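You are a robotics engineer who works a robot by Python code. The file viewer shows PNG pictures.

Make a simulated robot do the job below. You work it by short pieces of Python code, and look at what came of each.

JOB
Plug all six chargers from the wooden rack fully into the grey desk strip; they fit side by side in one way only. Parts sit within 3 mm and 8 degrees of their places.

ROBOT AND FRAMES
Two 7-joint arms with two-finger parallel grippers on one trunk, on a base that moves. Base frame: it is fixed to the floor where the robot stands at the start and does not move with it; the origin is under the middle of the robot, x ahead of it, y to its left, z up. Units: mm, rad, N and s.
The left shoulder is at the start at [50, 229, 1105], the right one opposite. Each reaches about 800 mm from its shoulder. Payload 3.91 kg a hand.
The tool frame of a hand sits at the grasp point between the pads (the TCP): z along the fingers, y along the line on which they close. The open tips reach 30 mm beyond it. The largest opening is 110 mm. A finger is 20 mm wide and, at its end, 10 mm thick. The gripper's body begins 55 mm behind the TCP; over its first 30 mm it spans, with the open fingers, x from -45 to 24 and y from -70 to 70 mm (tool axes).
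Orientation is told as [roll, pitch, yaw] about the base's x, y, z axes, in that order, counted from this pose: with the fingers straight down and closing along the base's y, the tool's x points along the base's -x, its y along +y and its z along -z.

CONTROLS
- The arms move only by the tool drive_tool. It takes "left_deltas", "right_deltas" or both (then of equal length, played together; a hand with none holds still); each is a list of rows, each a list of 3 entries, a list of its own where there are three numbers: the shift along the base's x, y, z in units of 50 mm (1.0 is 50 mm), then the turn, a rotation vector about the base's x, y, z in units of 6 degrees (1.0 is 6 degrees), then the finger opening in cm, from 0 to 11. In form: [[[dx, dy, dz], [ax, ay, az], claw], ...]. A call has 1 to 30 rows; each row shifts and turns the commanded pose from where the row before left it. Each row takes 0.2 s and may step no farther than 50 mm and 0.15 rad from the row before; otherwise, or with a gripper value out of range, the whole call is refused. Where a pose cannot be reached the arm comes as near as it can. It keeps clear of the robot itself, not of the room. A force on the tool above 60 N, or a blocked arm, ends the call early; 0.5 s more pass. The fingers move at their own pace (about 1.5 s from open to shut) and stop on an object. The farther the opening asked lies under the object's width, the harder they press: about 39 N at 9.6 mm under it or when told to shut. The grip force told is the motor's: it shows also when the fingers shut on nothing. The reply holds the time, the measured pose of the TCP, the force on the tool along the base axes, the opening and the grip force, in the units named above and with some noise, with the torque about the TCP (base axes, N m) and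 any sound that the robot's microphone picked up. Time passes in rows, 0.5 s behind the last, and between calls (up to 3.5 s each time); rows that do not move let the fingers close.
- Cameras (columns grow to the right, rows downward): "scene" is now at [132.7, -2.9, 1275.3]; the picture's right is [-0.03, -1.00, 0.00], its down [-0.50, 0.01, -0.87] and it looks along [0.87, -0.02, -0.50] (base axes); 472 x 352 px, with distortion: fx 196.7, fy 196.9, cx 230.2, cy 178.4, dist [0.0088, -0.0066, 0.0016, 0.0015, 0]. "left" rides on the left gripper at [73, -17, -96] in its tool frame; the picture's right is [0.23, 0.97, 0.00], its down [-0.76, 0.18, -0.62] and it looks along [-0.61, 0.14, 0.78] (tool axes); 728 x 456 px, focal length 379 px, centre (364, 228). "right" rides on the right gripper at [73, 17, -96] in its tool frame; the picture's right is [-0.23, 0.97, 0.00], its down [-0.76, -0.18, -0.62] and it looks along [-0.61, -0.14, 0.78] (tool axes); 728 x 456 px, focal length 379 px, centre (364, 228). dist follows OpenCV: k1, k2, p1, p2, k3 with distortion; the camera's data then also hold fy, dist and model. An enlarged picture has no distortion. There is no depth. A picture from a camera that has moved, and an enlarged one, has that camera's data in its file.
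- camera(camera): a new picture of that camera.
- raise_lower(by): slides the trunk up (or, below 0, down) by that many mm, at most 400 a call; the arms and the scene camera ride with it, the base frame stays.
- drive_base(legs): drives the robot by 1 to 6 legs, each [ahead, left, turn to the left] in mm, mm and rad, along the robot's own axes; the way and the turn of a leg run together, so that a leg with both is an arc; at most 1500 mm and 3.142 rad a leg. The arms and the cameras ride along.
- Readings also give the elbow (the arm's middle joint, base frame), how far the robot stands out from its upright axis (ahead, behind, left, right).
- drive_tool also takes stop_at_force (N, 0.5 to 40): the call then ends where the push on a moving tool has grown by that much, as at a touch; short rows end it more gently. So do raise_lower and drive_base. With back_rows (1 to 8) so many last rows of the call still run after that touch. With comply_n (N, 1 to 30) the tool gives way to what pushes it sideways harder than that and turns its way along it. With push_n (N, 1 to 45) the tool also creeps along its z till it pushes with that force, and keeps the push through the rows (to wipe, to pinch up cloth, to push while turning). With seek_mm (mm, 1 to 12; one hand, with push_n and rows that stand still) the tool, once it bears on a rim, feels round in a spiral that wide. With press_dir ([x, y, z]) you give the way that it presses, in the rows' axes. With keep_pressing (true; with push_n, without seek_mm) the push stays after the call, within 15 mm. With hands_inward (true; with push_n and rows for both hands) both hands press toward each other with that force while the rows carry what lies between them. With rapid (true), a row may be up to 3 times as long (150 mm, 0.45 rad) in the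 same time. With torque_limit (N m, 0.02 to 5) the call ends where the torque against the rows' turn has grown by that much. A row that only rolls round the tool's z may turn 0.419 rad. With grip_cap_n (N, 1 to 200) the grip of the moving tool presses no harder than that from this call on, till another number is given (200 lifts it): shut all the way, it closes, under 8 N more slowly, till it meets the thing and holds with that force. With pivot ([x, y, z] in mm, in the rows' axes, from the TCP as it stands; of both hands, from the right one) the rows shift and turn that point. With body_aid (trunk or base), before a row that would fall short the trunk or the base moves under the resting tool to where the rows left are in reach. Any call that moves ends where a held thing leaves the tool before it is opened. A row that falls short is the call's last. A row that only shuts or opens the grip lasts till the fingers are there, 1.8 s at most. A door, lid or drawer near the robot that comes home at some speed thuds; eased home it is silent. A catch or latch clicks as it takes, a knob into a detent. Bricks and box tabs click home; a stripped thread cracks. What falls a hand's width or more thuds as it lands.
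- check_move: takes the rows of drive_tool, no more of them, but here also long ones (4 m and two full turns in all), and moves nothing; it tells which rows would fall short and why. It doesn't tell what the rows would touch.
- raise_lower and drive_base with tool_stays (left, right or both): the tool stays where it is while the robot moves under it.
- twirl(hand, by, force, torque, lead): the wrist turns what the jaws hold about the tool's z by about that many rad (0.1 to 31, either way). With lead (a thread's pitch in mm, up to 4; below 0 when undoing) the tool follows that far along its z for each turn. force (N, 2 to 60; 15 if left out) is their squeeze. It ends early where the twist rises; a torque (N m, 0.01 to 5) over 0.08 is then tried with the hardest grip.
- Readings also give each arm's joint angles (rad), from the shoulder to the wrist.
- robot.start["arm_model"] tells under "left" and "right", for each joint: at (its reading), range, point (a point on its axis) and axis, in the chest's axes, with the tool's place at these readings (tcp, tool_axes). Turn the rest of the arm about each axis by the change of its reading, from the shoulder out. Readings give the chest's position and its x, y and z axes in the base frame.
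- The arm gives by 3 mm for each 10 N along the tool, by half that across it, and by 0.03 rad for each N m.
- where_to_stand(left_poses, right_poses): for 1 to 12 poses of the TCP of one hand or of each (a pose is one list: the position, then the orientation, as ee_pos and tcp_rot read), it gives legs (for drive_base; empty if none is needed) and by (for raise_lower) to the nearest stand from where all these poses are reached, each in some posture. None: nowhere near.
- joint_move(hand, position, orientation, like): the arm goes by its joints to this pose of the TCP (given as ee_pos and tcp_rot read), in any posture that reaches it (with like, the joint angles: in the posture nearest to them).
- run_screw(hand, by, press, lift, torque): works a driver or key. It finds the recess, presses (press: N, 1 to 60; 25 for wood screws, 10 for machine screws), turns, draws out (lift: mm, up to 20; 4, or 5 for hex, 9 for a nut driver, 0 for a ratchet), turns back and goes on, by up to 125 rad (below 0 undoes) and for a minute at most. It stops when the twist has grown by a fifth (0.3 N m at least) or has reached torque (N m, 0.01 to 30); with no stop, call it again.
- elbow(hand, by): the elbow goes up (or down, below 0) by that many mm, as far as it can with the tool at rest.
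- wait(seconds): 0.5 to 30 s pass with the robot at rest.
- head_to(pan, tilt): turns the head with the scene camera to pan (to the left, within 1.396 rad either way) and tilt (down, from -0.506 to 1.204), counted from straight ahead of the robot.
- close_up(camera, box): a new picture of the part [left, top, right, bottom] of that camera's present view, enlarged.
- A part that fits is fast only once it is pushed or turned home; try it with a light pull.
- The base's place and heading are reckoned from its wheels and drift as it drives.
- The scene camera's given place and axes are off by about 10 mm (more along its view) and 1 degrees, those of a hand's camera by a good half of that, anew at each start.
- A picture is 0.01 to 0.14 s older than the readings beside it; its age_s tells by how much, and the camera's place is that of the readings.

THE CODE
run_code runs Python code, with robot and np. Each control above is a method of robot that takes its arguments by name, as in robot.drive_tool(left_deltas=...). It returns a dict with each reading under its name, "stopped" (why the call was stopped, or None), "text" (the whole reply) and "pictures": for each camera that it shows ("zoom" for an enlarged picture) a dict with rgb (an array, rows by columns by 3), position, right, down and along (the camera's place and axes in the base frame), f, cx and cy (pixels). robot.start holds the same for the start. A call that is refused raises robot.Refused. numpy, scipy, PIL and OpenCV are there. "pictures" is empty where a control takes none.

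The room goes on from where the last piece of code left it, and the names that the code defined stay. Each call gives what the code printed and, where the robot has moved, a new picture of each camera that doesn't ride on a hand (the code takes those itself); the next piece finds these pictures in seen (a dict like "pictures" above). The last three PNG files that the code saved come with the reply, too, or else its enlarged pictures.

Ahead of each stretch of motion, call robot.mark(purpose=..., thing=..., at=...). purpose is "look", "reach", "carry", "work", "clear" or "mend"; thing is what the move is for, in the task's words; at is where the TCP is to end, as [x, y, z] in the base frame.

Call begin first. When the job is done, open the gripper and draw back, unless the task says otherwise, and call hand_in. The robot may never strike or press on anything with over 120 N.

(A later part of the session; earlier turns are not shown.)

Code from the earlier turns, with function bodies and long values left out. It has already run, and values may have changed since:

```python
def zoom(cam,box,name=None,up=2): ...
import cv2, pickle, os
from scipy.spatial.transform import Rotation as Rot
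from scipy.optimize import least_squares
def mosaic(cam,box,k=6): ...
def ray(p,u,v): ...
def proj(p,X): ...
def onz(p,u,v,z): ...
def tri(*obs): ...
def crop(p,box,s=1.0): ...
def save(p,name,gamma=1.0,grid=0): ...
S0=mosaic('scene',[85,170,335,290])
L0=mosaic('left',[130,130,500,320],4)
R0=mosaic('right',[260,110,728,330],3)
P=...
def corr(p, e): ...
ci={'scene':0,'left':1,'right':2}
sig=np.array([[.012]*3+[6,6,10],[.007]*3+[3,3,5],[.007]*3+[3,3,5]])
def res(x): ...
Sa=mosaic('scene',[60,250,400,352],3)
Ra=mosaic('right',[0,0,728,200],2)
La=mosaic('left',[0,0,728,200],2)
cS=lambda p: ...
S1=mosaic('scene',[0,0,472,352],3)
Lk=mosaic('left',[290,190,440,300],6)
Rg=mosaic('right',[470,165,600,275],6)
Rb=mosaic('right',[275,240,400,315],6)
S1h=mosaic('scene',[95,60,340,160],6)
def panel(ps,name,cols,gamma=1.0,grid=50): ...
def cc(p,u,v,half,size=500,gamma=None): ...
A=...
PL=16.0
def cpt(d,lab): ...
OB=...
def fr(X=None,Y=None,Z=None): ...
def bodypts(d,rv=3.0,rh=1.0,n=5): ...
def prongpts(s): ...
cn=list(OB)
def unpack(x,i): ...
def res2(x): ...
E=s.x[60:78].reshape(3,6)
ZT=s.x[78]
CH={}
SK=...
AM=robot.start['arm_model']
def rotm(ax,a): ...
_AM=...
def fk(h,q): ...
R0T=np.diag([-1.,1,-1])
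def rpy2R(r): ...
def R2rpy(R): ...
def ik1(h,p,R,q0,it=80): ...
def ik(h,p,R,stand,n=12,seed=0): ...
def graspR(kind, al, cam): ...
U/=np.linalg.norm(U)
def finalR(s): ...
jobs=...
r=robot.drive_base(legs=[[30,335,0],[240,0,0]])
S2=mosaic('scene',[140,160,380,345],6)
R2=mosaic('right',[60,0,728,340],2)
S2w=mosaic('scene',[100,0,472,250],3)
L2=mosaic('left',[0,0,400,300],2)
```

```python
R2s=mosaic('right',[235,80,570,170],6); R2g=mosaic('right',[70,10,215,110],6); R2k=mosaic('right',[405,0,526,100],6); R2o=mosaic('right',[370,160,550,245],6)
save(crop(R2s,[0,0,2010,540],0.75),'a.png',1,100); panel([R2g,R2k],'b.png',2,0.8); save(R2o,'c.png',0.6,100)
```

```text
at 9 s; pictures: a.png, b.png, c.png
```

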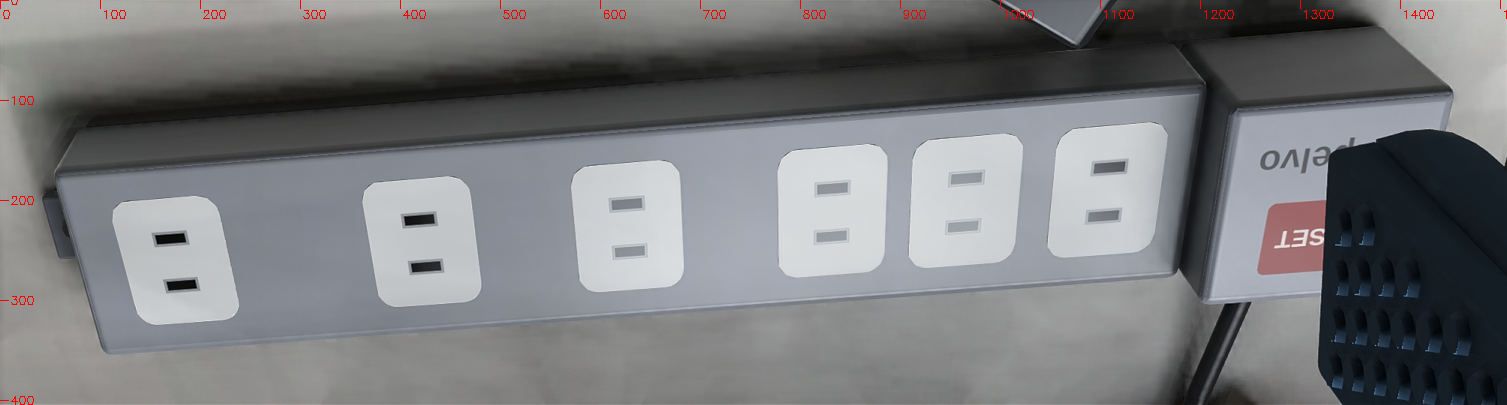

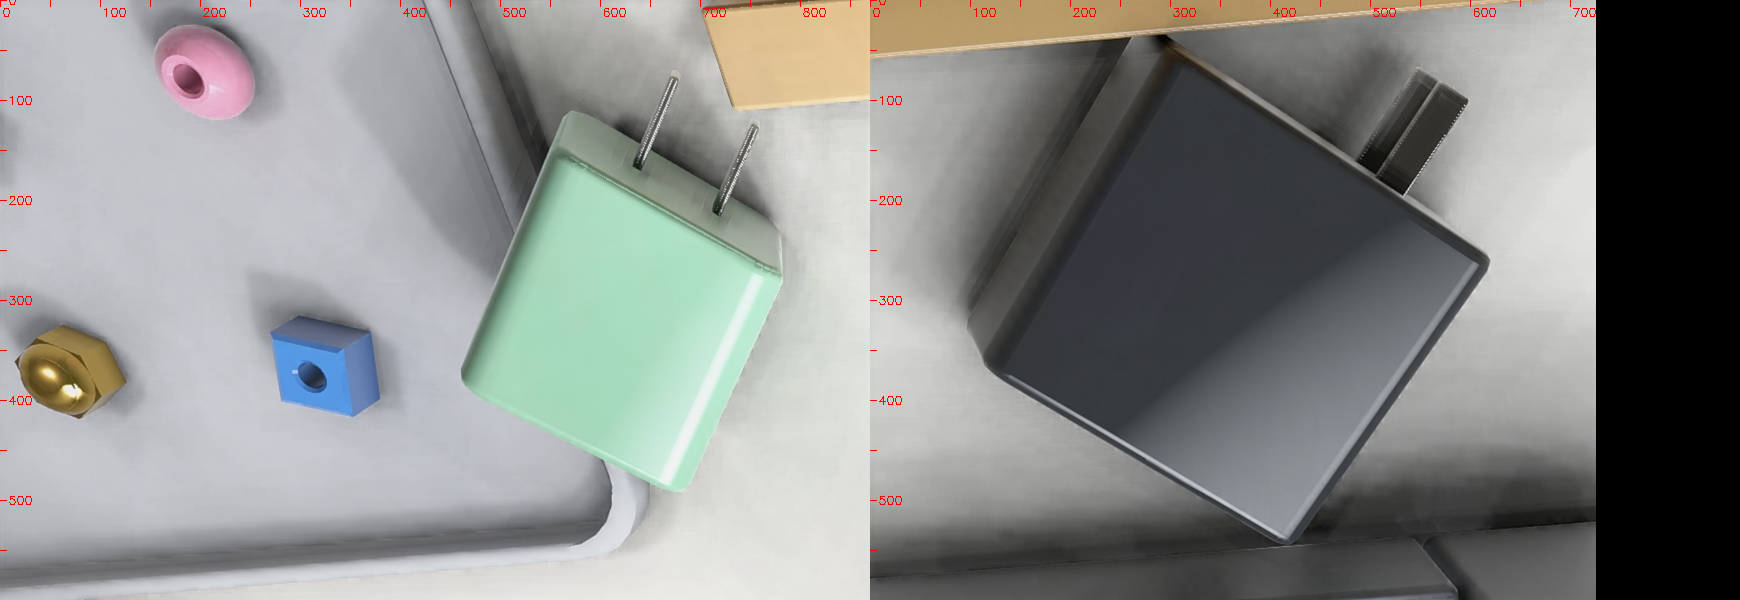

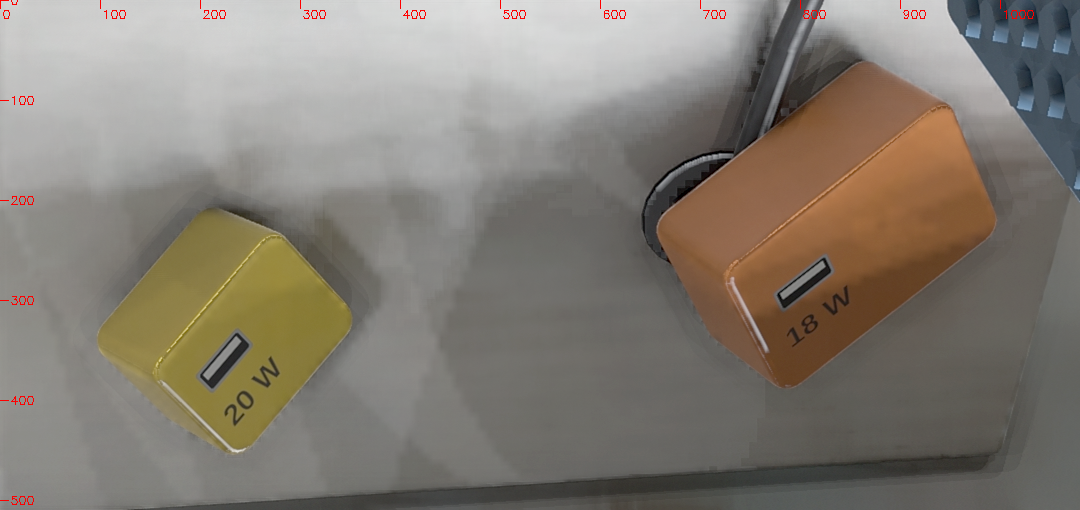

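```python
for p,v in[(S0,'S0'),(Sa,'S0'),(L0,'L0'),(La,'L0'),(Lk,'L0'),(R0,'R0'),(Ra,'R0'),(Rg,'R0'),(Rb,'R0'),(S1,'S1'),(S1h,'S1'),(S2,'S2'),(S2w,'S2'),(R2,'R2'),(R2s,'R2'),(R2g,'R2'),(R2k,'R2'),(R2o,'R2')]+[(a,'S0') for a in A]: p['view']=v
def cen(p,u,v,w,h):
    g=p['rgb'].astype(float).mean(2);u0,v0=u,v
    for _ in range(3):
        iu,iv=int(round(u)),int(round(v)); a=g[iv-h:iv+h+1,iu-w:iu+w+1]
        bg=np.median(np.r_[a[0],a[-1],a[:,0],a[:,-1]]); d=np.clip(bg-a,0,None); d=np.clip(d-.25*min(d.max(),50),0,.35*min(d.max(),50))
        if d.sum()<1: return u0,v0
        yy,xx=np.mgrid[-h:h+1,-w:w+1]; u=iu+(d*xx).sum()/d.sum(); v=iv+(d*yy).sum()/d.sum()
    return u,v
SL=[]  # (pic, socket, side(+1 far), u, v)
for i,(a,b) in enumerate([((309,476),(312,496)),((380,461),(383,483)),((445,448),(449,468)),((542,428),(547,447)),((637,409),(645,428)),((749,385),(757,403))]):
    for sd,c in((1,a),(-1,b)):
        if i>0 or sd==1: SL.append((S2,i,sd,*cen(S2,*c,14,8)))
for i,(b,a) in enumerate([((1109,167),(1104,216)),((966,178),(963,226)),((833,188),(832,236)),((627,204),(630,251)),((419,219),(426,266)),((170,238),(181,285))]):
    for sd,c in((1,a),(-1,b)): SL.append((R2s,i,sd,*cen(R2s,c[0]/.75,c[1]/.75,32,16)))
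for i,(a,b,c,d_) in enumerate([(448,222,440,234),(499,227,492,238),(547,230,540,242),(621,236,615,248),(697,241,692,253),(790,245,787,257)]):
    SL.append((S0,i,1,*cen(S0,a,b,10,5)));SL.append((S0,i,-1,*cen(S0,c,d_,10,5)))
SL+=[(Rg,5,-1,563,531),(Rg,5,1,551,569),(L0,4,-1,109,539)]
print([(s_[0]['view'],s_[1],s_[2],round(s_[3],1),round(s_[4],1)) for s_ in SL])
PT={k:list(P[k]) for k in['tablecorner','rail1','rail2','rail3','rail4','railfoot','bluebead','white','wood','leg','screw']}
PT['rail1'].append((S2,82,912));PT['rail2'].append((S2,84,873));PT['rail3'].append((S2,88,821));PT['rail4'].append((S2,89,785));PT['railfoot'].append((S2,95,939))
PT['rr1']=[(S2,1020,657),(S0,841,459)];PT['rr2']=[(S2,1004,628),(S0,843,440)];PT['rr3']=[(S2,978,591),(S0,849,414)];PT['rr4']=[(S2,962,565),(S0,851,397),(R2g,735,110),(Rg,412,148)]
PT['bluebead']+=[(S2,1080,471),(R2g,312,376)]
PT['pinkbead']=[(S2,1137,551),(R2g,187,78),(R0,624,225),(S0,1009,433)]
PT['red1']=[(S2,1195,628),(S0,1005,494),(R0,637,140)];PT['red2']=[(S2,1304,602),(S0,1116,504),(R0,496,148)]
PT['woodtn']=[(S2,993,319),(S0,1019,255),(R0,591,477),(R2,181,315)];PT['wood']+=[(S2,984,361),(R2,200,293)]
PT['woodtf']=[(S2,944,266),(S0,1020,207),(R0,585,550),(R2,217,391)]
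PT['beadtop']=[(S2,1082,88),(S0,1099,53)]
PT['farcorner']=[(S2,102,298),(R2o,997,450)]
OLD={'S0','L0','R0','S1'}
VIEWS=['S0','L0','R0','S2','R2']
CAL=dict(E=E.copy(),drift=np.zeros(3),V={v:np.zeros(6) for v in VIEWS})
def cor(p,C=None):
    C=C or CAL
    q=corr(p,C['E'][ci[p['cam']]]+C['V'].get(p.get('view'),0))
    if p.get('view') in OLD:
        Rz=rotm([0,0,1],C['drift'][2]);c=np.array([700,150,0.])
        q['position']=Rz@(q['position']-c)+c+[C['drift'][0],C['drift'][1],0]
        for k in('right','down','along'):q[k]=Rz@q[k]
    return q
class Pk:
    def __init__(s,**kw):
        s.sh={};o=0;v=[]
        for k,a in kw.items():
            a=np.array(a,float);s.sh[k]=(o,a.shape,a.size);o+=a.size;v.append(a.ravel())
        s.x=np.concatenate(v)
    def __call__(s,x): return {k:x[o:o+n].reshape(sh) for k,(o,sh,n) in s.sh.items()}
def sockpos(st,i,sd=0):
    u=np.array([np.sin(st[3]),-np.cos(st[3]),0]);n=np.array([np.cos(st[3]),np.sin(st[3]),0])
    return st[:3]+u*np.r_[0,st[4:9]][i]+n*sd*6.35
STR=np.r_[SK[0],-0.134,35.6,68.3,118.6,169.3,230.6]
pn=list(PT); PX={k:tri(*[(cor(p),u,v) for p,u,v in PT[k]])[0] for k in pn}
sigV=np.array([.002]*3+[.7]*3)
def res_static(a,C,cache):
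    def g(p):
        if id(p) not in cache: cache[id(p)]=cor(p,C)
        return cache[id(p)]
    r=[(a['E']/sig).ravel(),(a['V']/sigV).ravel(),a['drift']/[8,8,.015]]
    D=dict(zip(pn,a['X']));zt=float(a['zt'])
    for k in pn:
        for p,u,v in PT[k]: r.append((proj(g(p),D[k])-[u,v])/(1.5 if k not in('leg','farcorner') else 4))
    for p,i,sd,u,v in SL: r.append((proj(g(p),sockpos(a['st'],i,sd))-[u,v])/.7)
    r.append([(D[k][2]-D['rail1'][2])/.4 for k in('rail2','rail3','rail4','rr1','rr2','rr3','rr4')])
    r.append([(D[k][2]-zt)/.7 for k in('tablecorner','railfoot','wood','farcorner')]+[D['leg'][2]/10,(D['woodtn'][2]-D['woodtf'][2])/.5,(D['red1'][2]-D['red2'][2])/.7])
    return r,g
pk=Pk(E=CAL['E'],V=[CAL['V'][v] for v in VIEWS],drift=CAL['drift'],zt=ZT,st=STR,X=[PX[k] for k in pn])
mkC=lambda a:dict(E=a['E'],drift=a['drift'],V=dict(zip(VIEWS,a['V'])))
def rr(x):
    a=pk(x); r,g=res_static(a,mkC(a),{}); return np.concatenate(r)
s=least_squares(rr,pk.x,x_scale='jac',loss='soft_l1',max_nfev=30);a=pk(s.x);CAL=mkC(a);ZT=float(a['zt']);STR=a['st'];PX=dict(zip(pn,a['X']))
print(s.cost,len(s.fun),ZT,STR,np.diff(np.r_[0,STR[4:]]));print(a['E'][:,:3]*57.3,a['E'][:,3:],a['drift']*[1,1,57.3]);print(a['V']*([57.3]*3+[1]*3));print(PX)
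cov=np.linalg.inv(s.jac.T@s.jac);sd=pk(np.sqrt(np.diag(cov)));print('sd',sd['zt'],sd['st'],sd['E']*([57.3]*3+[1]*3))
```

```text
[('S2', 0, 1, np.float64(308.8), np.float64(475.3)), ('S2', 1, 1, np.float64(379.2), np.float64(460.7)), ('S2', 1, -1, np.float64(383.0), np.float64(480.8)), ('S2', 2, 1, np.float64(443.8), np.float64(447.5)), ('S2', 2, -1, np.float64(449.0), np.float64(467.1)), ('S2', 3, 1, np.float64(541.3), np.float64(427.4)), ('S2', 3, -1, np.float64(547.8), np.float64(446.3)), ('S2', 4, 1, np.float64(636.8), np.float64(407.7)), ('S2', 4, -1, np.float64(644.5), np.float64(426.0)), ('S2', 5, 1, np.float64(748.3), np.float64(384.6)), ('S2', 5, -1, np.float64(757.8), np.float64(402.1)), ('R2', 0, 1, np.float64(1471.0), np.float64(287.5)), ('R2', 0, -1, np.float64(1478.9), np.float64(222.7)), ('R2', 1, 1, np.float64(1283.7), np.float64(301.4)), ('R2', 1, -1, np.float64(1288.7), np.float64(237.0)), ('R2', 2, 1, np.float64(1107.9), np.float64(314.6)), ('R2', 2, -1, np.float64(1109.2), np.float64(250.7)), ('R2', 3, 1, np.float64(838.4), np.float64(334.6)), ('R2', 3, -1, np.float64(834.6), np.float64(271.4)), ('R2', 4, 1, np.float64(567.5), np.float64(355.1)), ('R2', 4, -1, np.float64(558.6), np.float64(292.6)), ('R2', 5, 1, np.float64(241.7), np.float64(379.5)), ('R2', 5, -1, np.float64(226.8), np.float64(317.8)), ('S0', 0, 1, np.float64(447.8), np.float64(221.8)), ('S0', 0, -1, np.float64(438.9), np.float64(233.1)), ('S0', 1, 1, np.float64(498.2), np.float64(225.5)), ('S0', 1, -1, np.float64(491.0), np.float64(237.2)), ('S0', 2, 1, np.float64(545.5), np.float64(228.6)), ('S0', 2, -1, np.float64(539.1), np.float64(240.5)), ('S0', 3, 1, np.float64(619.4), np.float64(233.6)), ('S0', 3, -1, np.float64(613.9), np.float64(245.5)), ('S0', 4, 1, np.float64(695.7), np.float64(238.6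)), ('S0', 4, -1, np.float64(691.2), np.float64(250.7)), ('S0', 5, 1, np.float64(789.6), np.float64(245.4)), ('S0', 5, -1, np.float64(786.4), np.float64(257.4)), ('R0', 5, -1, 563, 531), ('R0', 5, 1, 551, 569), ('L0', 4, -1, 109, 539)]
140.6232117997801 269 767.2081145767092 [761.15 264.47 795.78  -0.14  34.64  67.37 117.94 169.32 231.74] [34.64 32.73 50.57 51.38 62.42]
[[ 1.23  0.42  0.07]
 [-0.17  1.67 -3.17]
 [ 0.16  0.5   0.04]] [[ -5.25   5.43 -14.17]
 [  2.76   5.98  83.13]
 [ -1.09   1.01  -5.67]] [ 1.57  0.75 -0.02]
[[ 0.04  0.01  0.07 -0.02 -0.25  0.14]
 [-0.   -0.01 -0.03  0.08  0.23  0.09]
 [-0.02  0.03 -0.01 -0.2  -0.16 -0.43]
 [-0.12 -0.03 -0.05  0.18  0.17 -0.2 ]
 [ 0.02 -0.05  0.03 -0.23 -0.7   0.25]]
{'tablecorner': array([547.71, 401.48, 767.06]), 'rail1': array([615.78, 384.05, 789.07]), 'rail2': array([628.01, 382.87, 789.08]), 'rail3': array([645.47, 379.59, 789.04]), 'rail4': array([658.66, 377.95, 789.02]), 'railfoot': array([615.84, 384.24, 767.15]), 'bluebead': array([629.44, -98.21, 782.02]), 'white': array([ 517.9 , -278.92,  778.55]), 'wood': array([ 719.08, -115.26,  767.4 ]), 'leg': array([615.23, 366.51,  -4.25]), 'screw': array([722.96,   3.05, 771.49]), 'rr1': array([560.86,   3.32, 789.09]), 'rr2': array([574.  ,   1.27, 789.2 ]), 'rr3': array([593.07,  -1.31, 789.04]), 'rr4': array([606.53,  -2.87, 789.11]), 'pinkbead': array([583.58, -89.47, 782.54]), 'red1': array([543.26, -81.71, 782.8 ]), 'red2': array([ 533.68, -137.78,  782.9 ]), 'woodtn': array([ 719.88, -115.31,  795.11]), 'woodtf': array([ 771.89, -122.57,  795.09]), 'beadtop': array([ 743.85, -158.03,  930.22]), 'farcorner': array([968.71, 345.45, 767.22])}
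sd 7.270039934560935 [4.92 3.56 7.01 0.01 0.27 0.47 0.79 1.1  1.48] [[0.33 0.36 0.22 3.57 4.44 6.22]
 [0.43 0.69 0.37 4.11 4.57 7.6 ]
 [0.31 0.3  0.29 2.74 2.88 6.9 ]]
at 9 s; pictures: none, as the robot has not moved
```

```python
print(onz(L0,109,539,796),[sockpos(STR,i,-1) for i in range(6)])
SL=SL[:-1]+[(L0,int(np.argmin([np.linalg.norm(sockpos(STR,i,-1)-onz(L0,109,539,796)) for i in range(6)])),-1,109,539)];print(SL[-1][1])
CAL['E'][1]=0
pk=Pk(E=CAL['E'],V=[CAL['V'][v] for v in VIEWS],drift=CAL['drift'],zt=ZT,st=STR,X=[PX[k] for k in pn])
s=least_squares(rr,pk.x,x_scale='jac',max_nfev=30);a=pk(s.x);CAL=mkC(a);ZT=float(a['zt']);STR=a['st'];PX=dict(zip(pn,a['X']))
print(s.cost,len(s.fun),ZT,STR,np.diff(np.r_[0,STR[4:]]));print(a['E'][:,:3]*57.3,a['E'][:,3:],a['drift']*[1,1,57.3]);print(a['V']*([57.3]*3+[1]*3))
for k in pn: print(k,PX[k],[(p['view'],np.round(proj(cor(p),PX[k])-[u,v],1).tolist()) for p,u,v in PT[k]])
print([(p['view'],i,np.round(proj(cor(p),sockpos(STR,i,sd))-[u,v],1).tolist()) for p,i,sd,u,v in SL])
```

```text
[728.53  34.45 796.  ] [array([754.86, 265.37, 795.78]), array([749.96, 231.08, 795.78]), array([745.34, 198.68, 795.78]), array([738.19, 148.61, 795.78]), array([730.92,  97.75, 795.78]), array([722.1 ,  35.95, 795.78])]
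5
32.49813859392385 269 764.2021400640945 [766.88 264.38 793.16  -0.14  34.88  67.84 118.75 170.44 233.28] [34.88 32.96 50.91 51.69 62.83]
[[ 1.02  0.09  0.08]
 [ 0.08  0.04  0.31]
 [-0.13  0.57 -0.07]] [[ -2.64   1.68 -12.01]
 [ -0.11  -0.34   5.31]
 [ -1.71   1.54  -3.29]] [ 1.96 -2.15 -0.12]
[[ 0.08  0.06  0.01 -0.04 -0.08  0.05]
 [ 0.01  0.    0.03 -0.01 -0.02  0.1 ]
 [ 0.02  0.06 -0.06 -0.09  0.08 -0.26]
 [-0.05 -0.05 -0.01  0.    0.1  -0.11]
 [-0.03 -0.02  0.05 -0.01 -0.    0.2 ]]
tablecorner [536.8  409.78 764.23] [('S0', [0.6, -0.0]), ('L0', [0.4, -0.1])]
rail1 [619.47 384.48 786.32] [('S0', [-0.6, -1.4]), ('L0', [0.7, -0.0]), ('S2', [1.1, 0.1])]
rail2 [632.91 383.25 786.35] [('S0', [-0.7, -0.0]), ('L0', [-1.2, -0.1]), ('S2', [-0.8, 0.3])]
rail3 [651.51 379.91 786.33] [('S0', [-0.3, 0.6]), ('L0', [-0.2, 0.1]), ('S2', [-0.1, -0.2])]
rail4 [665.28 378.24 786.3 ] [('S0', [-0.6, -0.0]), ('L0', [-0.3, 0.1]), ('S2', [0.1, 0.0])]
railfoot [619.29 384.7  764.01] [('S0', [-0.6, -0.5]), ('L0', [0.3, 0.0]), ('S2', [0.6, -0.1])]
bluebead [ 635.14 -100.9   778.95] [('S0', [-0.0, -0.6]), ('R0', [0.2, -0.2]), ('S2', [0.9, 0.9]), ('R2', [0.1, 0.3])]
white [ 522.01 -282.36  777.35] [('S0', [-0.1, -0.0]), ('R0', [-0.1, -0.0])]
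wood [ 725.4  -117.88  764.37] [('S0', [-0.6, -0.5]), ('R0', [-1.0, -0.3]), ('S2', [-1.2, 0.1]), ('R2', [-0.6, -0.6])]
leg [613.49 363.88  -6.71] [('S0', [4.0, -4.7]), ('L0', [-1.2, 0.4]), ('R0', [2.8, -5.3])]
screw [729.22   1.2  768.45] [('S0', [-0.1, -0.2]), ('R0', [-0.1, -0.1])]
rr1 [565.91   0.89 786.39] [('S2', [-0.2, -1.3]), ('S0', [-0.4, 1.9])]
rr2 [579.1   -1.13 786.49] [('S2', [-1.2, -0.2]), ('S0', [1.1, 1.5])]
rr3 [598.27  -3.65 786.3 ] [('S2', [0.4, -0.9]), ('S0', [-0.8, 0.8])]
rr4 [611.78  -4.96 786.22] [('S2', [-0.8, 0.0]), ('S0', [-0.8, -0.2]), ('R2', [-0.5, -0.1]), ('R0', [-0.0, 0.3])]
pinkbead [588.97 -92.13 779.37] [('S2', [0.8, -0.7]), ('R2', [0.5, -0.5]), ('R0', [-0.8, 0.7]), ('S0', [-0.3, -0.4])]
red1 [548.26 -84.57 779.68] [('S2', [0.1, 0.8]), ('S0', [-0.2, -1.6]), ('R0', [-0.4, -0.4])]
red2 [ 538.91 -140.97  779.79] [('S2', [-0.3, -0.1]), ('S0', [0.0, -0.0]), ('R0', [-0.2, -0.3])]
woodtn [ 726.72 -118.09  792.63] [('S2', [-0.9, 5.3]), ('S0', [2.1, -0.6]), ('R0', [0.7, 2.4]), ('R2', [-0.5, 1.3])]
woodtf [ 778.39 -125.06  792.52] [('S2', [-0.8, -1.6]), ('S0', [0.3, -0.4]), ('R0', [0.4, -0.6]), ('R2', [-0.8, -1.1])]
beadtop [ 750.54 -161.06  927.82] [('S2', [0.1, -0.7]), ('S0', [-0.2, 0.7])]
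farcorner [977.04 346.92 764.2 ] [('S2', [0.2, -0.1]), ('R2', [0.1, -0.0])]
[('S2', 0, [-0.4, 0.1]), ('S2', 1, [-0.3, 0.1]), ('S2', 1, [-0.3, 0.3]), ('S2', 2, [0.1, -0.1]), ('S2', 2, [-0.3, 0.1]), ('S2', 3, [0.1, -0.2]), ('S2', 3, [-0.0, 0.1]), ('S2', 4, [0.2, -0.2]), ('S2', 4, [0.4, -0.1]), ('S2', 5, [0.5, -0.3]), ('S2', 5, [0.5, -0.0]), ('R2', 0, [0.1, 0.0]), ('R2', 0, [0.1, -0.3]), ('R2', 1, [0.1, 0.2]), ('R2', 1, [-0.5, -0.1]), ('R2', 2, [0.0, 0.1]), ('R2', 2, [-0.2, -0.1]), ('R2', 3, [0.2, 0.4]), ('R2', 3, [-0.1, 0.0]), ('R2', 4, [0.2, 0.1]), ('R2', 4, [0.0, -0.2]), ('R2', 5, [0.1, 0.1]), ('R2', 5, [0.1, -0.1]), ('S0', 0, [0.3, 0.1]), ('S0', 0, [1.2, 0.5]), ('S0', 1, [-0.2, -0.1]), ('S0', 1, [-0.4, -0.2]), ('S0', 2, [-0.1, -0.1]), ('S0', 2, [-0.3, -0.1]), ('S0', 3, [0.1, 0.0]), ('S0', 3, [-0.0, -0.0]), ('S0', 4, [-0.0, 0.1]), ('S0', 4, [-0.0, 0.1]), ('S0', 5, [-0.0, -0.2]), ('S0', 5, [-0.0, -0.1]), ('R0', 5, [0.4, -0.3]), ('R0', 5, [-0.3, 0.1]), ('L0', 5, [0.1, -0.0])]
at 9 s; pictures: none, as the robot has not moved
```

```python
OB['green'].append((R2g,{(-1,1,0):(557,150),(1,1,0):(787,275),(1,1,1):(682,497),(-1,1,1):(457,381),(-1,0,0):(568,107),('t',-1):(677,75),('t',1):(755,121)}))
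OB['black'].append((R2k,{(1,1,0):(300,40),(1,0,0):(622,258),(1,0,1):(421,550),(1,1,1):(115,365),(-1,1,1):(95,322),('t',1):(584,89)}))
OB['yellow'].append((R2o,{(1,0,1):(277,230),(1,1,1):(150,373),(-1,1,1):(238,461),(-1,0,1):(358,320),(1,0,0):(208,202),(1,1,0):(92,338),('u',):(224,360)}))
OB['orange'].append((R2o,{(1,0,1):(947,100),(1,1,1):(720,273),(-1,1,1):(783,394),(-1,0,1):(1001,228),(1,0,0):(864,57),(1,1,0):(652,222),('u',):(804,282)}))
OB['orange'].append((S2,{('u',):(216,328)}));OB['yellow'].append((S2,{('u',):(432,276)}))
OB['green'].append((S2,{('t',-1):(985,567),('t',1):(956,560)}))
def cpt(d,lab):
    T,y0,y1,H=d
    if lab[0]=='t': return np.array([lab[1]*6.35,0,-PL])
    if lab[0]=='b': return np.array([lab[1]*6.35,0,0])
    if lab[0]=='u': return np.array([0,0,H])
    return np.array([lab[0]*T/2,(y0,y1)[lab[1]],H*lab[2]])
def fit_corners(k):
    c=CH[k]
    def f(x):
        R=Rot.from_rotvec(x[:3]).as_matrix()@c['R'];t=x[3:6];d=x[6:];r=[]
        for p,o in OB[k]:
            sc=p['f']/np.linalg.norm(t-p['position'])
            r+=list(((proj(cor(p),np.array([R@cpt(d,l)+t for l in o]))-np.array(list(o.values())))/sc/0.8).ravel())
        if k=='pink': r.append((d[1]+d[2])/2)
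        return r
    s=least_squares(f,np.r_[0,0,0,c['t'],c['d']]);x=s.x
    CH[k]=dict(R=Rot.from_rotvec(x[:3]).as_matrix()@c['R'],t=x[3:6],d=x[6:]);return s.cost
def show(k,c=None):
    c=c or CH[k];R=c['R'];print(k,'t',c['t'],'d',c['d'],'X',R[:,0],'Y',R[:,1],'Z',R[:,2],'low %.1f %.1f'%((bodypts(c['d'])@R.T+c['t'])[:,2].min(),(np.r_[prongpts(1),prongpts(-1)]@R.T+c['t'])[:,2].min()))
for k in cn: print(fit_corners(k));show(k)
def overlay(p,c,size=380,gamma=.8,pts=None,C=None,raw=False):
    q=p if raw else cor(p,C); B=proj(q,bodypts(c['d'])@c['R'].T+c['t']); Pp=[proj(q,prongpts(s_)@c['R'].T+c['t']) for s_ in(1,-1)]
    al=np.r_[B,Pp[0],Pp[1]];m=(al.max(0)+al.min(0))/2;h=(al.max(0)-al.min(0)).max()/2*1.15
    l,t=int(m[0]-h),int(m[1]-h);s_=size/(2*h)
    im=cv2.warpAffine(p['rgb'],np.array([[s_,0,-l*s_],[0,s_,-t*s_]]),(size,size),flags=cv2.INTER_CUBIC);im=(255*(im/255.)**gamma).astype(np.uint8)
    for Q,col in[(B,(255,0,0)),(Pp[0],(0,255,255)),(Pp[1],(0,255,0))]:
        hh=cv2.convexHull(((Q-[l,t])*s_*16).astype(np.int32));cv2.polylines(im,[hh],True,col,1,cv2.LINE_AA,4)
    if pts is not None:
        for u in (pts-[l,t])*s_: cv2.circle(im,(int(u[0]),int(u[1])),1,(255,255,0),-1)
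    return dict(rgb=im)
PICS={'green':[S0,Rg,S2,R2g],'black':[S0,Lk,S2,R2k],'blue':[S0,Rb,S2],'pink':[S0,Lk,S2],'orange':[S0,S2,R2o],'yellow':[S0,S2,R2o]}
panel([overlay(p,CH[k],300) for k in PICS for p in PICS[k]],'a.png',5,grid=0)
```

```text
8.332275286498685
blue t [ 685.05 -319.58  799.12] d [ 26.35 -33.49  17.53  45.56] X [ 0.92  0.38 -0.02] Y [ 0.03 -0.    1.  ] Z [ 0.38 -0.92 -0.01] low 764.8 795.8
27.113146790747397
green t [620.54 -20.44 786.54] d [ 34.37 -18.29  18.17  40.78] X [ 0.75  0.6  -0.27] Y [0.07 0.33 0.94] Z [ 0.66 -0.72  0.21] low 765.7 778.3
13.302539393077774
black t [677.28 278.8  778.66] d [ 28.61 -18.86  45.14  52.98] X [0.02 0.01 1.  ] Y [-0.65 -0.76  0.02] Z [ 0.76 -0.65 -0.  ] low 763.8 771.5
3.4849821425397836
pink t [584.09 322.46 780.51] d [ 26.08 -11.31  11.8   28.91] X [ 0.7  -0.71 -0.  ] Y [0.71 0.7  0.01] Z [-0.   -0.01  1.  ] low 780.4 764.5
14.19137335139112
orange t [887.67 280.24 778.52] d [ 37.9  -43.65  15.12  25.93] X [-0.94 -0.35  0.02] Y [ 0.33 -0.88  0.33] Z [-0.1   0.32  0.94] low 764.0 762.2
16.671290978015005
yellow t [885.88 153.42 778.22] d [ 30.89 -27.65  13.4   28.53] X [-0.89 -0.46 -0.  ] Y [ 0.4  -0.77  0.5 ] Z [-0.24  0.45  0.86] low 764.6 762.8
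at 9 s; pictures: a.png
```

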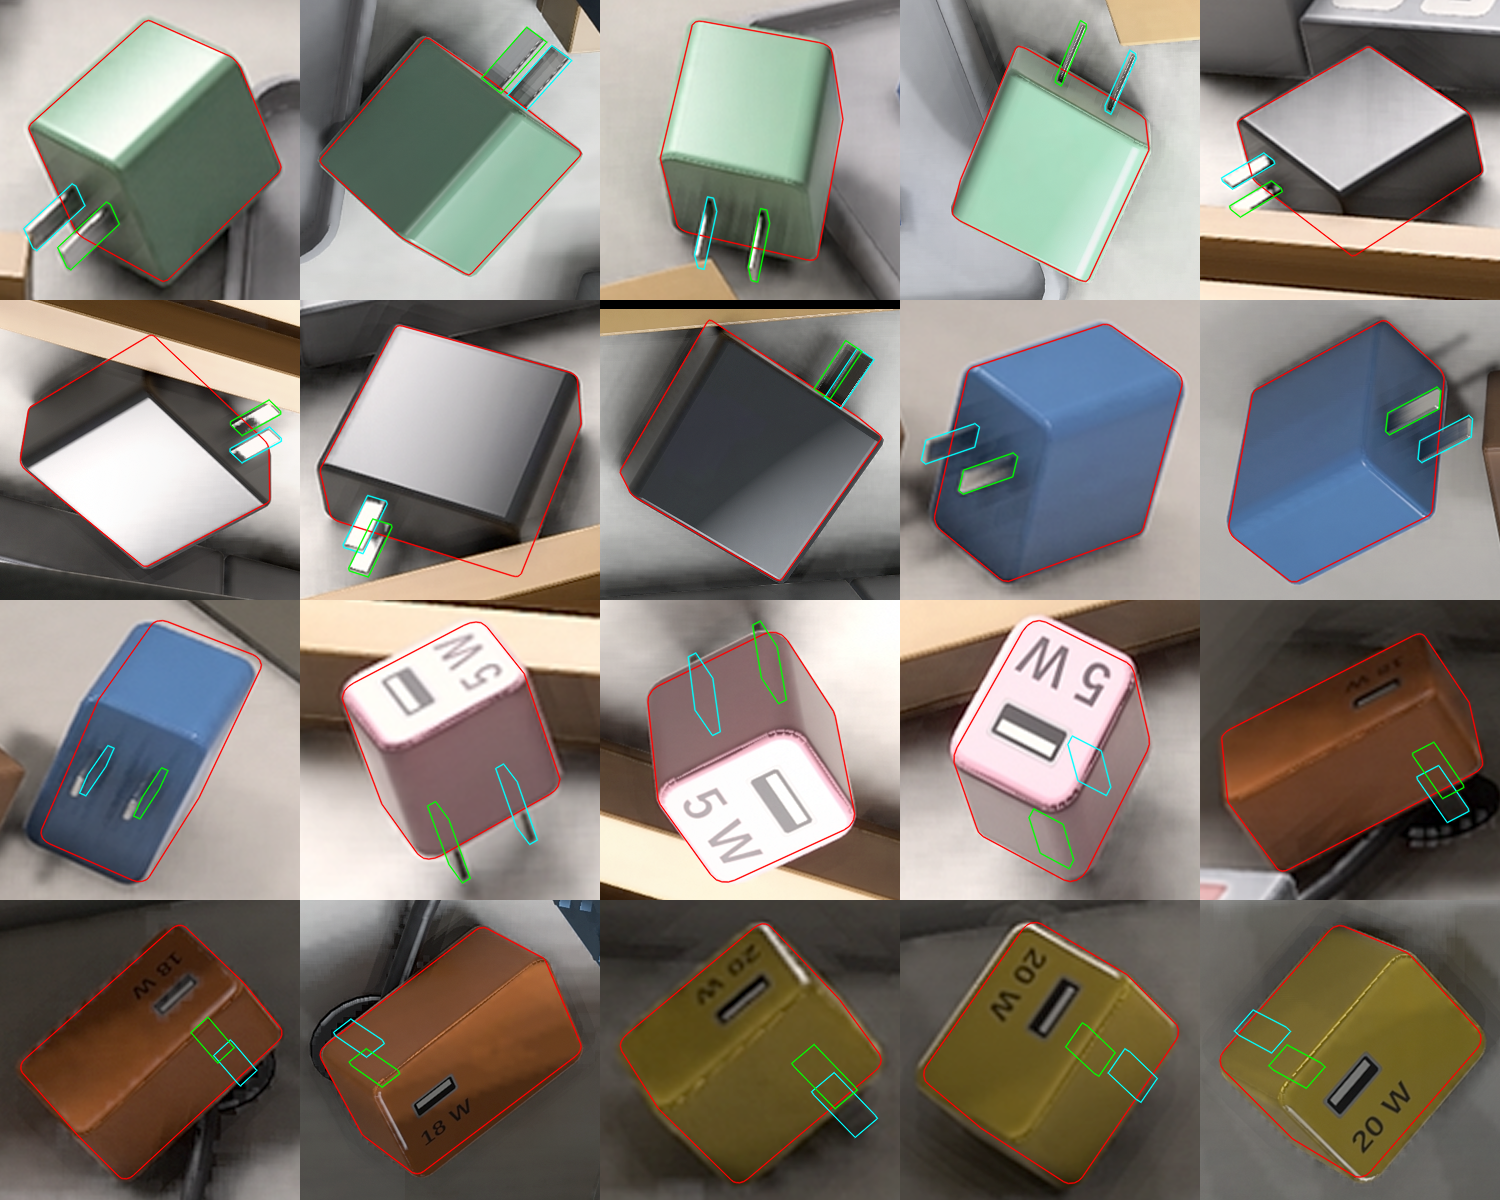

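```python
from scipy.ndimage import map_coordinates, gaussian_filter, gaussian_filter1d
from scipy.spatial import ConvexHull
def lab(p):
    if '_lab' not in p or p['_lab'].shape[:2]!=p['rgb'].shape[:2]: p['_lab']=cv2.GaussianBlur(cv2.cvtColor(p['rgb'].astype(np.float32)/255,cv2.COLOR_RGB2Lab),(0,0),1.0)
    return p['_lab']
HUE={'green':(-.87,.5),'blue':(.05,-1),'pink':(1,-.15),'orange':(.6,.8),'yellow':(-.1,1)}
def edges(p,q,k,c,wmm=2.0,step=1.5,mask=None,thr=None):
    Bm=bodypts(c['d']);B=proj(q,Bm@c['R'].T+c['t']);sc=q['f']/((c['t']-q['position'])@q['along']);hv=ConvexHull(B).vertices;L=lab(p);ctr=B.mean(0);out=[]
    Pp=[cv2.convexHull(proj(q,prongpts(s_)@c['R'].T+c['t']).astype(np.float32)) for s_ in(1,-1)]
    w=max(3,int(wmm*sc));ts=np.arange(-w-2,w+2.01,.5)
    for i,j in zip(hv,np.roll(hv,-1)):
        ln=np.linalg.norm(B[j]-B[i])/sc
        if ln<5: continue
        tg=(B[j]-B[i])/ln/sc;n=np.array([tg[1],-tg[0]]);n*=np.sign(n@(B[i]-ctr))
        m=int(ln/step)
        for lam in (np.arange(m)+.5)/m:
            x=B[i]*(1-lam)+B[j]*lam
            if not(w+3<x[0]<L.shape[1]-w-3 and w+3<x[1]<L.shape[0]-w-3):continue
            if any(cv2.pointPolygonTest(h_,(float(x[0]),float(x[1])),True)>-1.0*sc for h_ in Pp):continue
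            if mask is not None and mask(x):continue
            pr=0
            for o in(-.4,0,.4):
                xs=x+tg*o*sc+ts[:,None]*n; pr=pr+np.stack([map_coordinates(L[...,ch],[xs[:,1],xs[:,0]],order=1) for ch in range(3)],1)/3
            g=np.gradient(gaussian_filter1d(pr,1.5,axis=0),axis=0)
            if k=='black': sco=g[:,0]
            else: sco=-(g[:,1:]@HUE[k])+.15*np.abs(g[:,0])
            sw=sco*np.exp(-.5*(ts/(w*.9))**2);b=np.argmax(sw[4:-4])+4
            if sco[b]<(thr or .35):continue
            den=sco[b-1]-2*sco[b]+sco[b+1];off=np.clip(.5*(sco[b-1]-sco[b+1])/den,-1,1)*.5 if den<0 else 0
            out.append((i,j,lam,*(x+n*(ts[b]+off)),*n))
    return np.array(out).reshape(-1,7),sc
def eres(q,Bw,ed):
    i=ed[:,0].astype(int);j=ed[:,1].astype(int);a,b=proj(q,Bw[i]),proj(q,Bw[j]);tg=b-a;tg/=np.linalg.norm(tg,axis=1)[:,None]
    n=np.c_[tg[:,1],-tg[:,0]];n*=np.sign((n*ed[:,5:7]).sum(1))[:,None]
    return ((a-ed[:,3:5])*n).sum(1)
_B0=bodypts([0,0,0,0]);_Bd=np.array([bodypts(e)-_B0 for e in np.eye(4)])
def bodypts(d,n=None): return _B0+np.tensordot(d,_Bd,1)
rob=lambda r:np.sign(r)*np.sqrt(np.log1p(r*r))
# finger tips in the right hand camera
TCAM={'left':np.array([73,-17,-96.]),'right':np.array([73,17,-96.])}
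st=robot.camera(camera='right');print(st['text'][:300])
def toolpose(r,h): return np.array(r[h+'_ee_pos'],float),rpy2R(r[h+'_tcp_rot'])
tp,tR=toolpose(r,'right')
R2f1=mosaic('right',[180,160,301,236],6);R2f2=mosaic('right',[500,100,621,176],6)
for p in(R2f1,R2f2):p['view']='R2'
ims=[]
for p in(R2f1,R2f2,S2):
    im=(255*(p['rgb']/255.)**.55).astype(np.uint8)
    for q,col in((p,(255,0,0)),(cor(p),(0,255,0))):
        for sy in(-1,1):
            pts=proj(q,np.array([[10,sy*55,0],[10,sy*55,30],[-10,sy*55,30],[-10,sy*55,0]])@tR.T+tp)
            cv2.polylines(im,[(pts*16).astype(np.int32)],False,col,1,cv2.LINE_AA,4)
    ims.append(dict(rgb=im if p is not S2 else im[:300,300:1000]))
panel(ims,'a.png',2)
```

```text
taken
at 9 s; pictures: a.png
```

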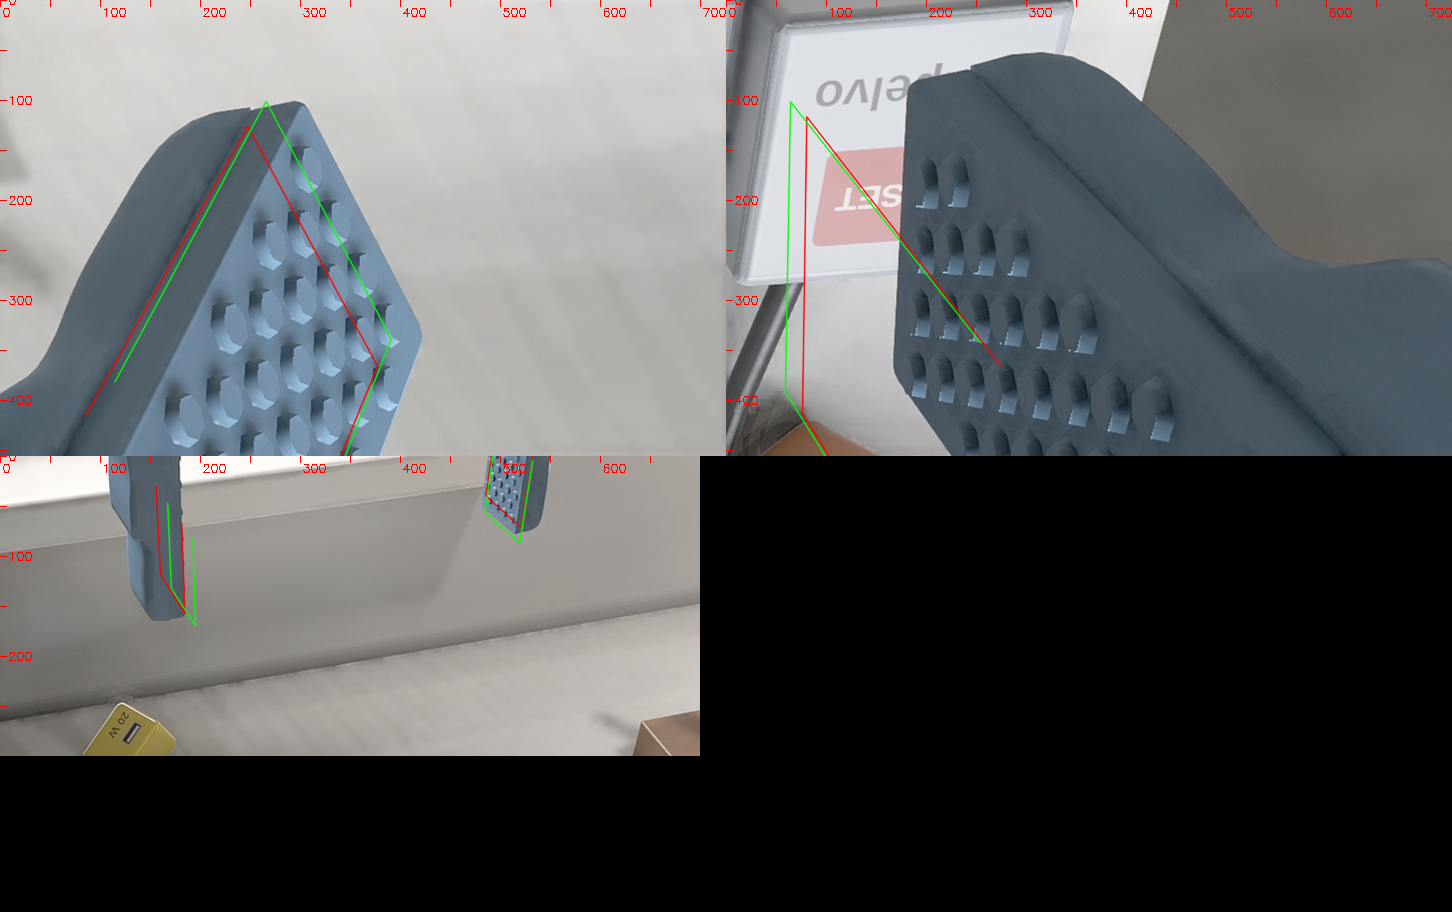

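```python
L2f1=mosaic('left',[140,90,261,176],6);L2f2=mosaic('left',[460,160,581,236],6)
S2f=mosaic('scene',[0,185,78,250],6)
panel([L2f1,L2f2,S2f],'a.png',2,.55)
tpL,tRL=toolpose(r,'left')
for p in(L2f1,L2f2,S2f): print(proj(p,np.array([[sx*10,sy*55,30] for sy in(-1,1) for sx in(1,-1)])@tRL.T+tpL).round().tolist())
```

```text
[[438.0, 155.0], [443.0, 452.0], [2187.0, 528.0], [2059.0, 769.0]]
[[-1482.0, -265.0], [-1477.0, 32.0], [267.0, 108.0], [139.0, 349.0]]
[[109.0, 381.0], [141.0, 318.0], [-549.0, 557.0], [-474.0, 476.0]]
at 9 s; pictures: a.png
```

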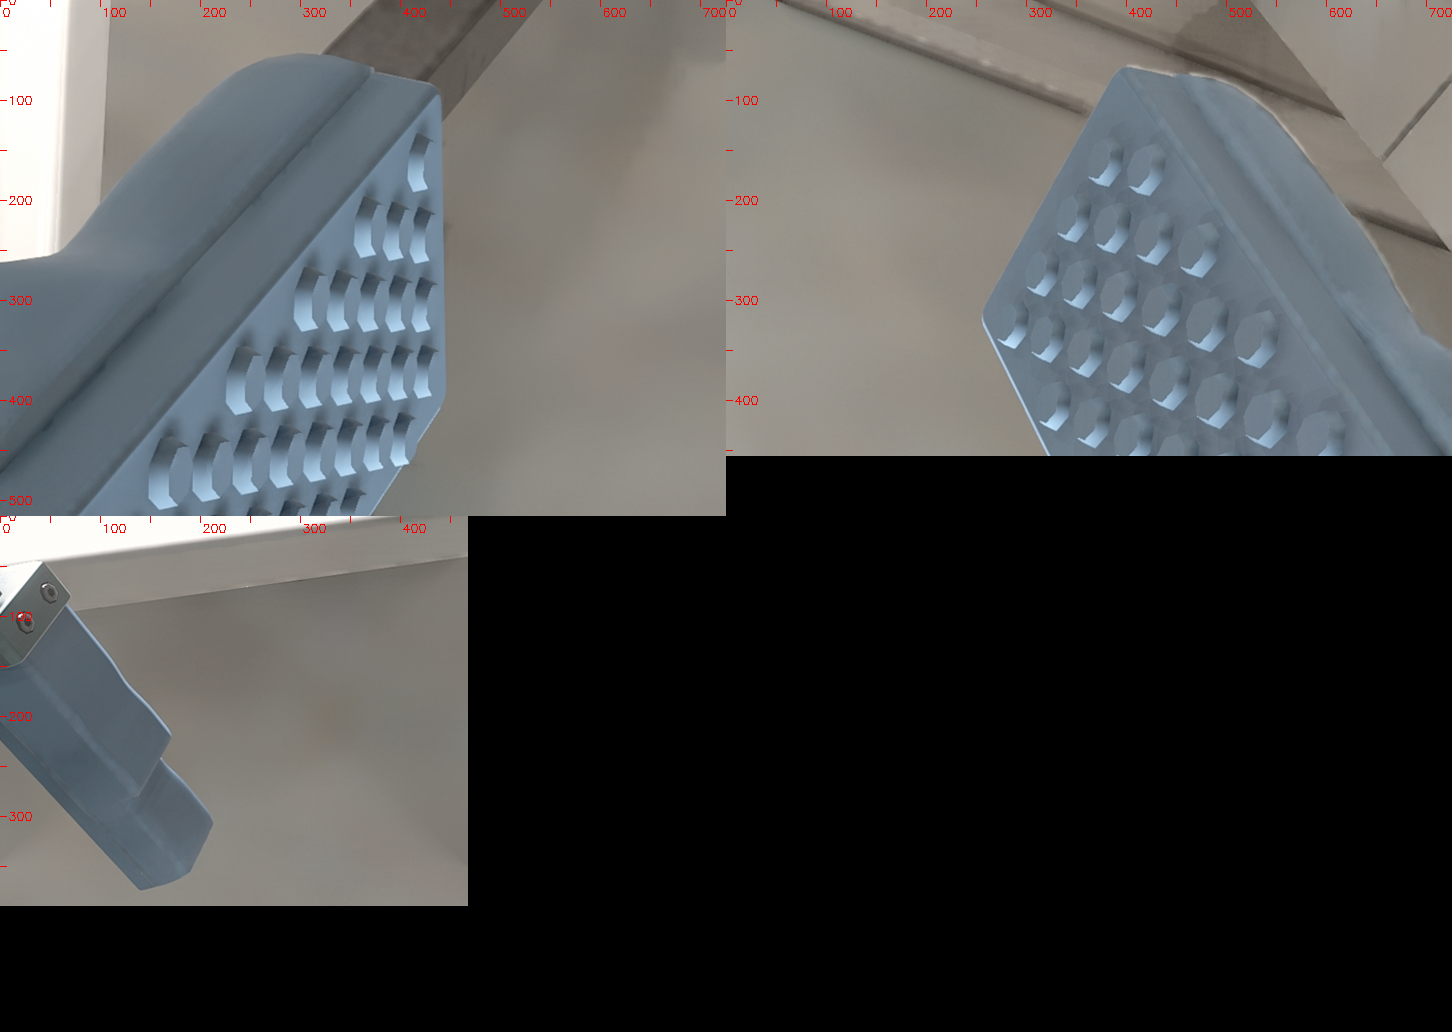

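```python
def camtool(p,tp,tR): return tR.T@(p['position']-tp), tR.T@np.stack([p['right'],p['down'],p['along']],1)
np.set_printoptions(precision=4)
for p,rr_,h in[(L0,robot.start,'left'),(L2f1,r,'left'),(R0,robot.start,'right'),(R2,r,'right'),(R2f1,r,'right')]:
    a_,b_=camtool(p,*toolpose(rr_,h));print(h,a_,b_.T.ravel())
    ch=np.array(rr_['chest position']);f_=fk(h,rr_[h+'_joint angles']);print('   fk',f_[0]+ch,rr_[h+'_ee_pos'])
np.set_printoptions(precision=2)
print(st.keys(), r.keys())
```

```text
left [ 72.8169 -16.6366 -95.3335] [ 0.2267  0.9739  0.0031 -0.7602  0.179  -0.6246 -0.6089  0.1392  0.7809]
   fk [ 410.5033  232.3968 1047.7041] [410.5, 231.8, 1049.2]
left [ 71.6869 -15.1421 -97.7027] [ 0.226   0.9741  0.0017 -0.7644  0.1784 -0.6196 -0.6038  0.1388  0.785 ]
   fk [ 677.8033  566.8968 1047.5041] [676.7, 568.1, 1047.8]
right [ 71.9778  16.2595 -93.7957] [-0.2296  0.9733  0.0022 -0.7608 -0.178  -0.624  -0.607  -0.145   0.7814]
   fk [ 375.0002 -179.9334 1096.1029] [374.8, -180.3, 1097.3]
right [ 72.6201  16.1633 -96.4   ] [-0.2255  0.9743 -0.0009 -0.7629 -0.1771 -0.6217 -0.6058 -0.1395  0.7833]
   fk [ 642.3002  154.5666 1095.9029] [644.4, 156.5, 1095.5]
right [ 72.6201  16.1633 -96.4   ] [-0.2255  0.9743 -0.0009 -0.7629 -0.1771 -0.6217 -0.6058 -0.1395  0.7833]
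   fk [ 642.3002  154.5666 1095.9029] [644.4, 156.5, 1095.5]
dict_keys(['stopped', 'text', 'taken', 'pictures']) dict_keys(['stopped', 'text', 'clock', 'left_ee_pos', 'left_tcp_rot', 'left_wrist_force', 'left_torque', 'left_grip_width', 'left_grasp_force', 'left_joint angles', 'left_elbow', 'right_ee_pos', 'right_tcp_rot', 'right_wrist_force', 'right_torque', 'right_grip_width', 'right_grasp_force', 'right_joint angles', 'right_elbow', 'trunk travel left (down, up)', 'robot x, y, heading', 'stands out', 'chest position', 'chest axes', 'head pan, tilt', 'pictures'])
at 9 s; pictures: none, as the robot has not moved
```

```python
np.set_printoptions(precision=4)
for p in(L0,L2,R0,R2): print(p['position'],p['right'],p['down'],p['along'])
for p in(S0,S1,S2): print(p['position'],p['right'],p['down'],p['along'])
np.set_printoptions(precision=2)
```

```text
[ 337.7  214.9 1144.5] [-0.2277  0.9737 -0.0012] [0.76   0.1785 0.625 ] [ 0.6088  0.1414 -0.7806]
[ 604.7  552.5 1145.2] [-0.2309  0.973  -0.0016] [0.761  0.1816 0.6228] [ 0.6062  0.1426 -0.7824]
[ 302.9 -164.3 1191.2] [ 0.2286  0.9735 -0.0005] [ 0.7616 -0.1785  0.6229] [ 0.6064 -0.1428 -0.7823]
[ 571.7  172.3 1191.9] [0.2206 0.9754 0.0009] [ 0.7638 -0.1733  0.6217] [ 0.6065 -0.1365 -0.7833]
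[ 132.7   -2.9 1275.3] [-0.0277 -0.9996  0.    ] [-0.5005  0.0139 -0.8656] [ 0.8653 -0.024  -0.5007]
[ 107.1   -0.1 1231.4] [-0.0008 -1.      0.    ] [-0.8413  0.0007 -0.5406] [ 0.5406 -0.0004 -0.8413]
[ 389.7  296.3 1265.6] [-0.3846 -0.9231  0.0001] [-0.5361  0.2232 -0.8141] [ 0.7515 -0.3131 -0.5807]
at 9 s; pictures: none, as the robot has not moved
```

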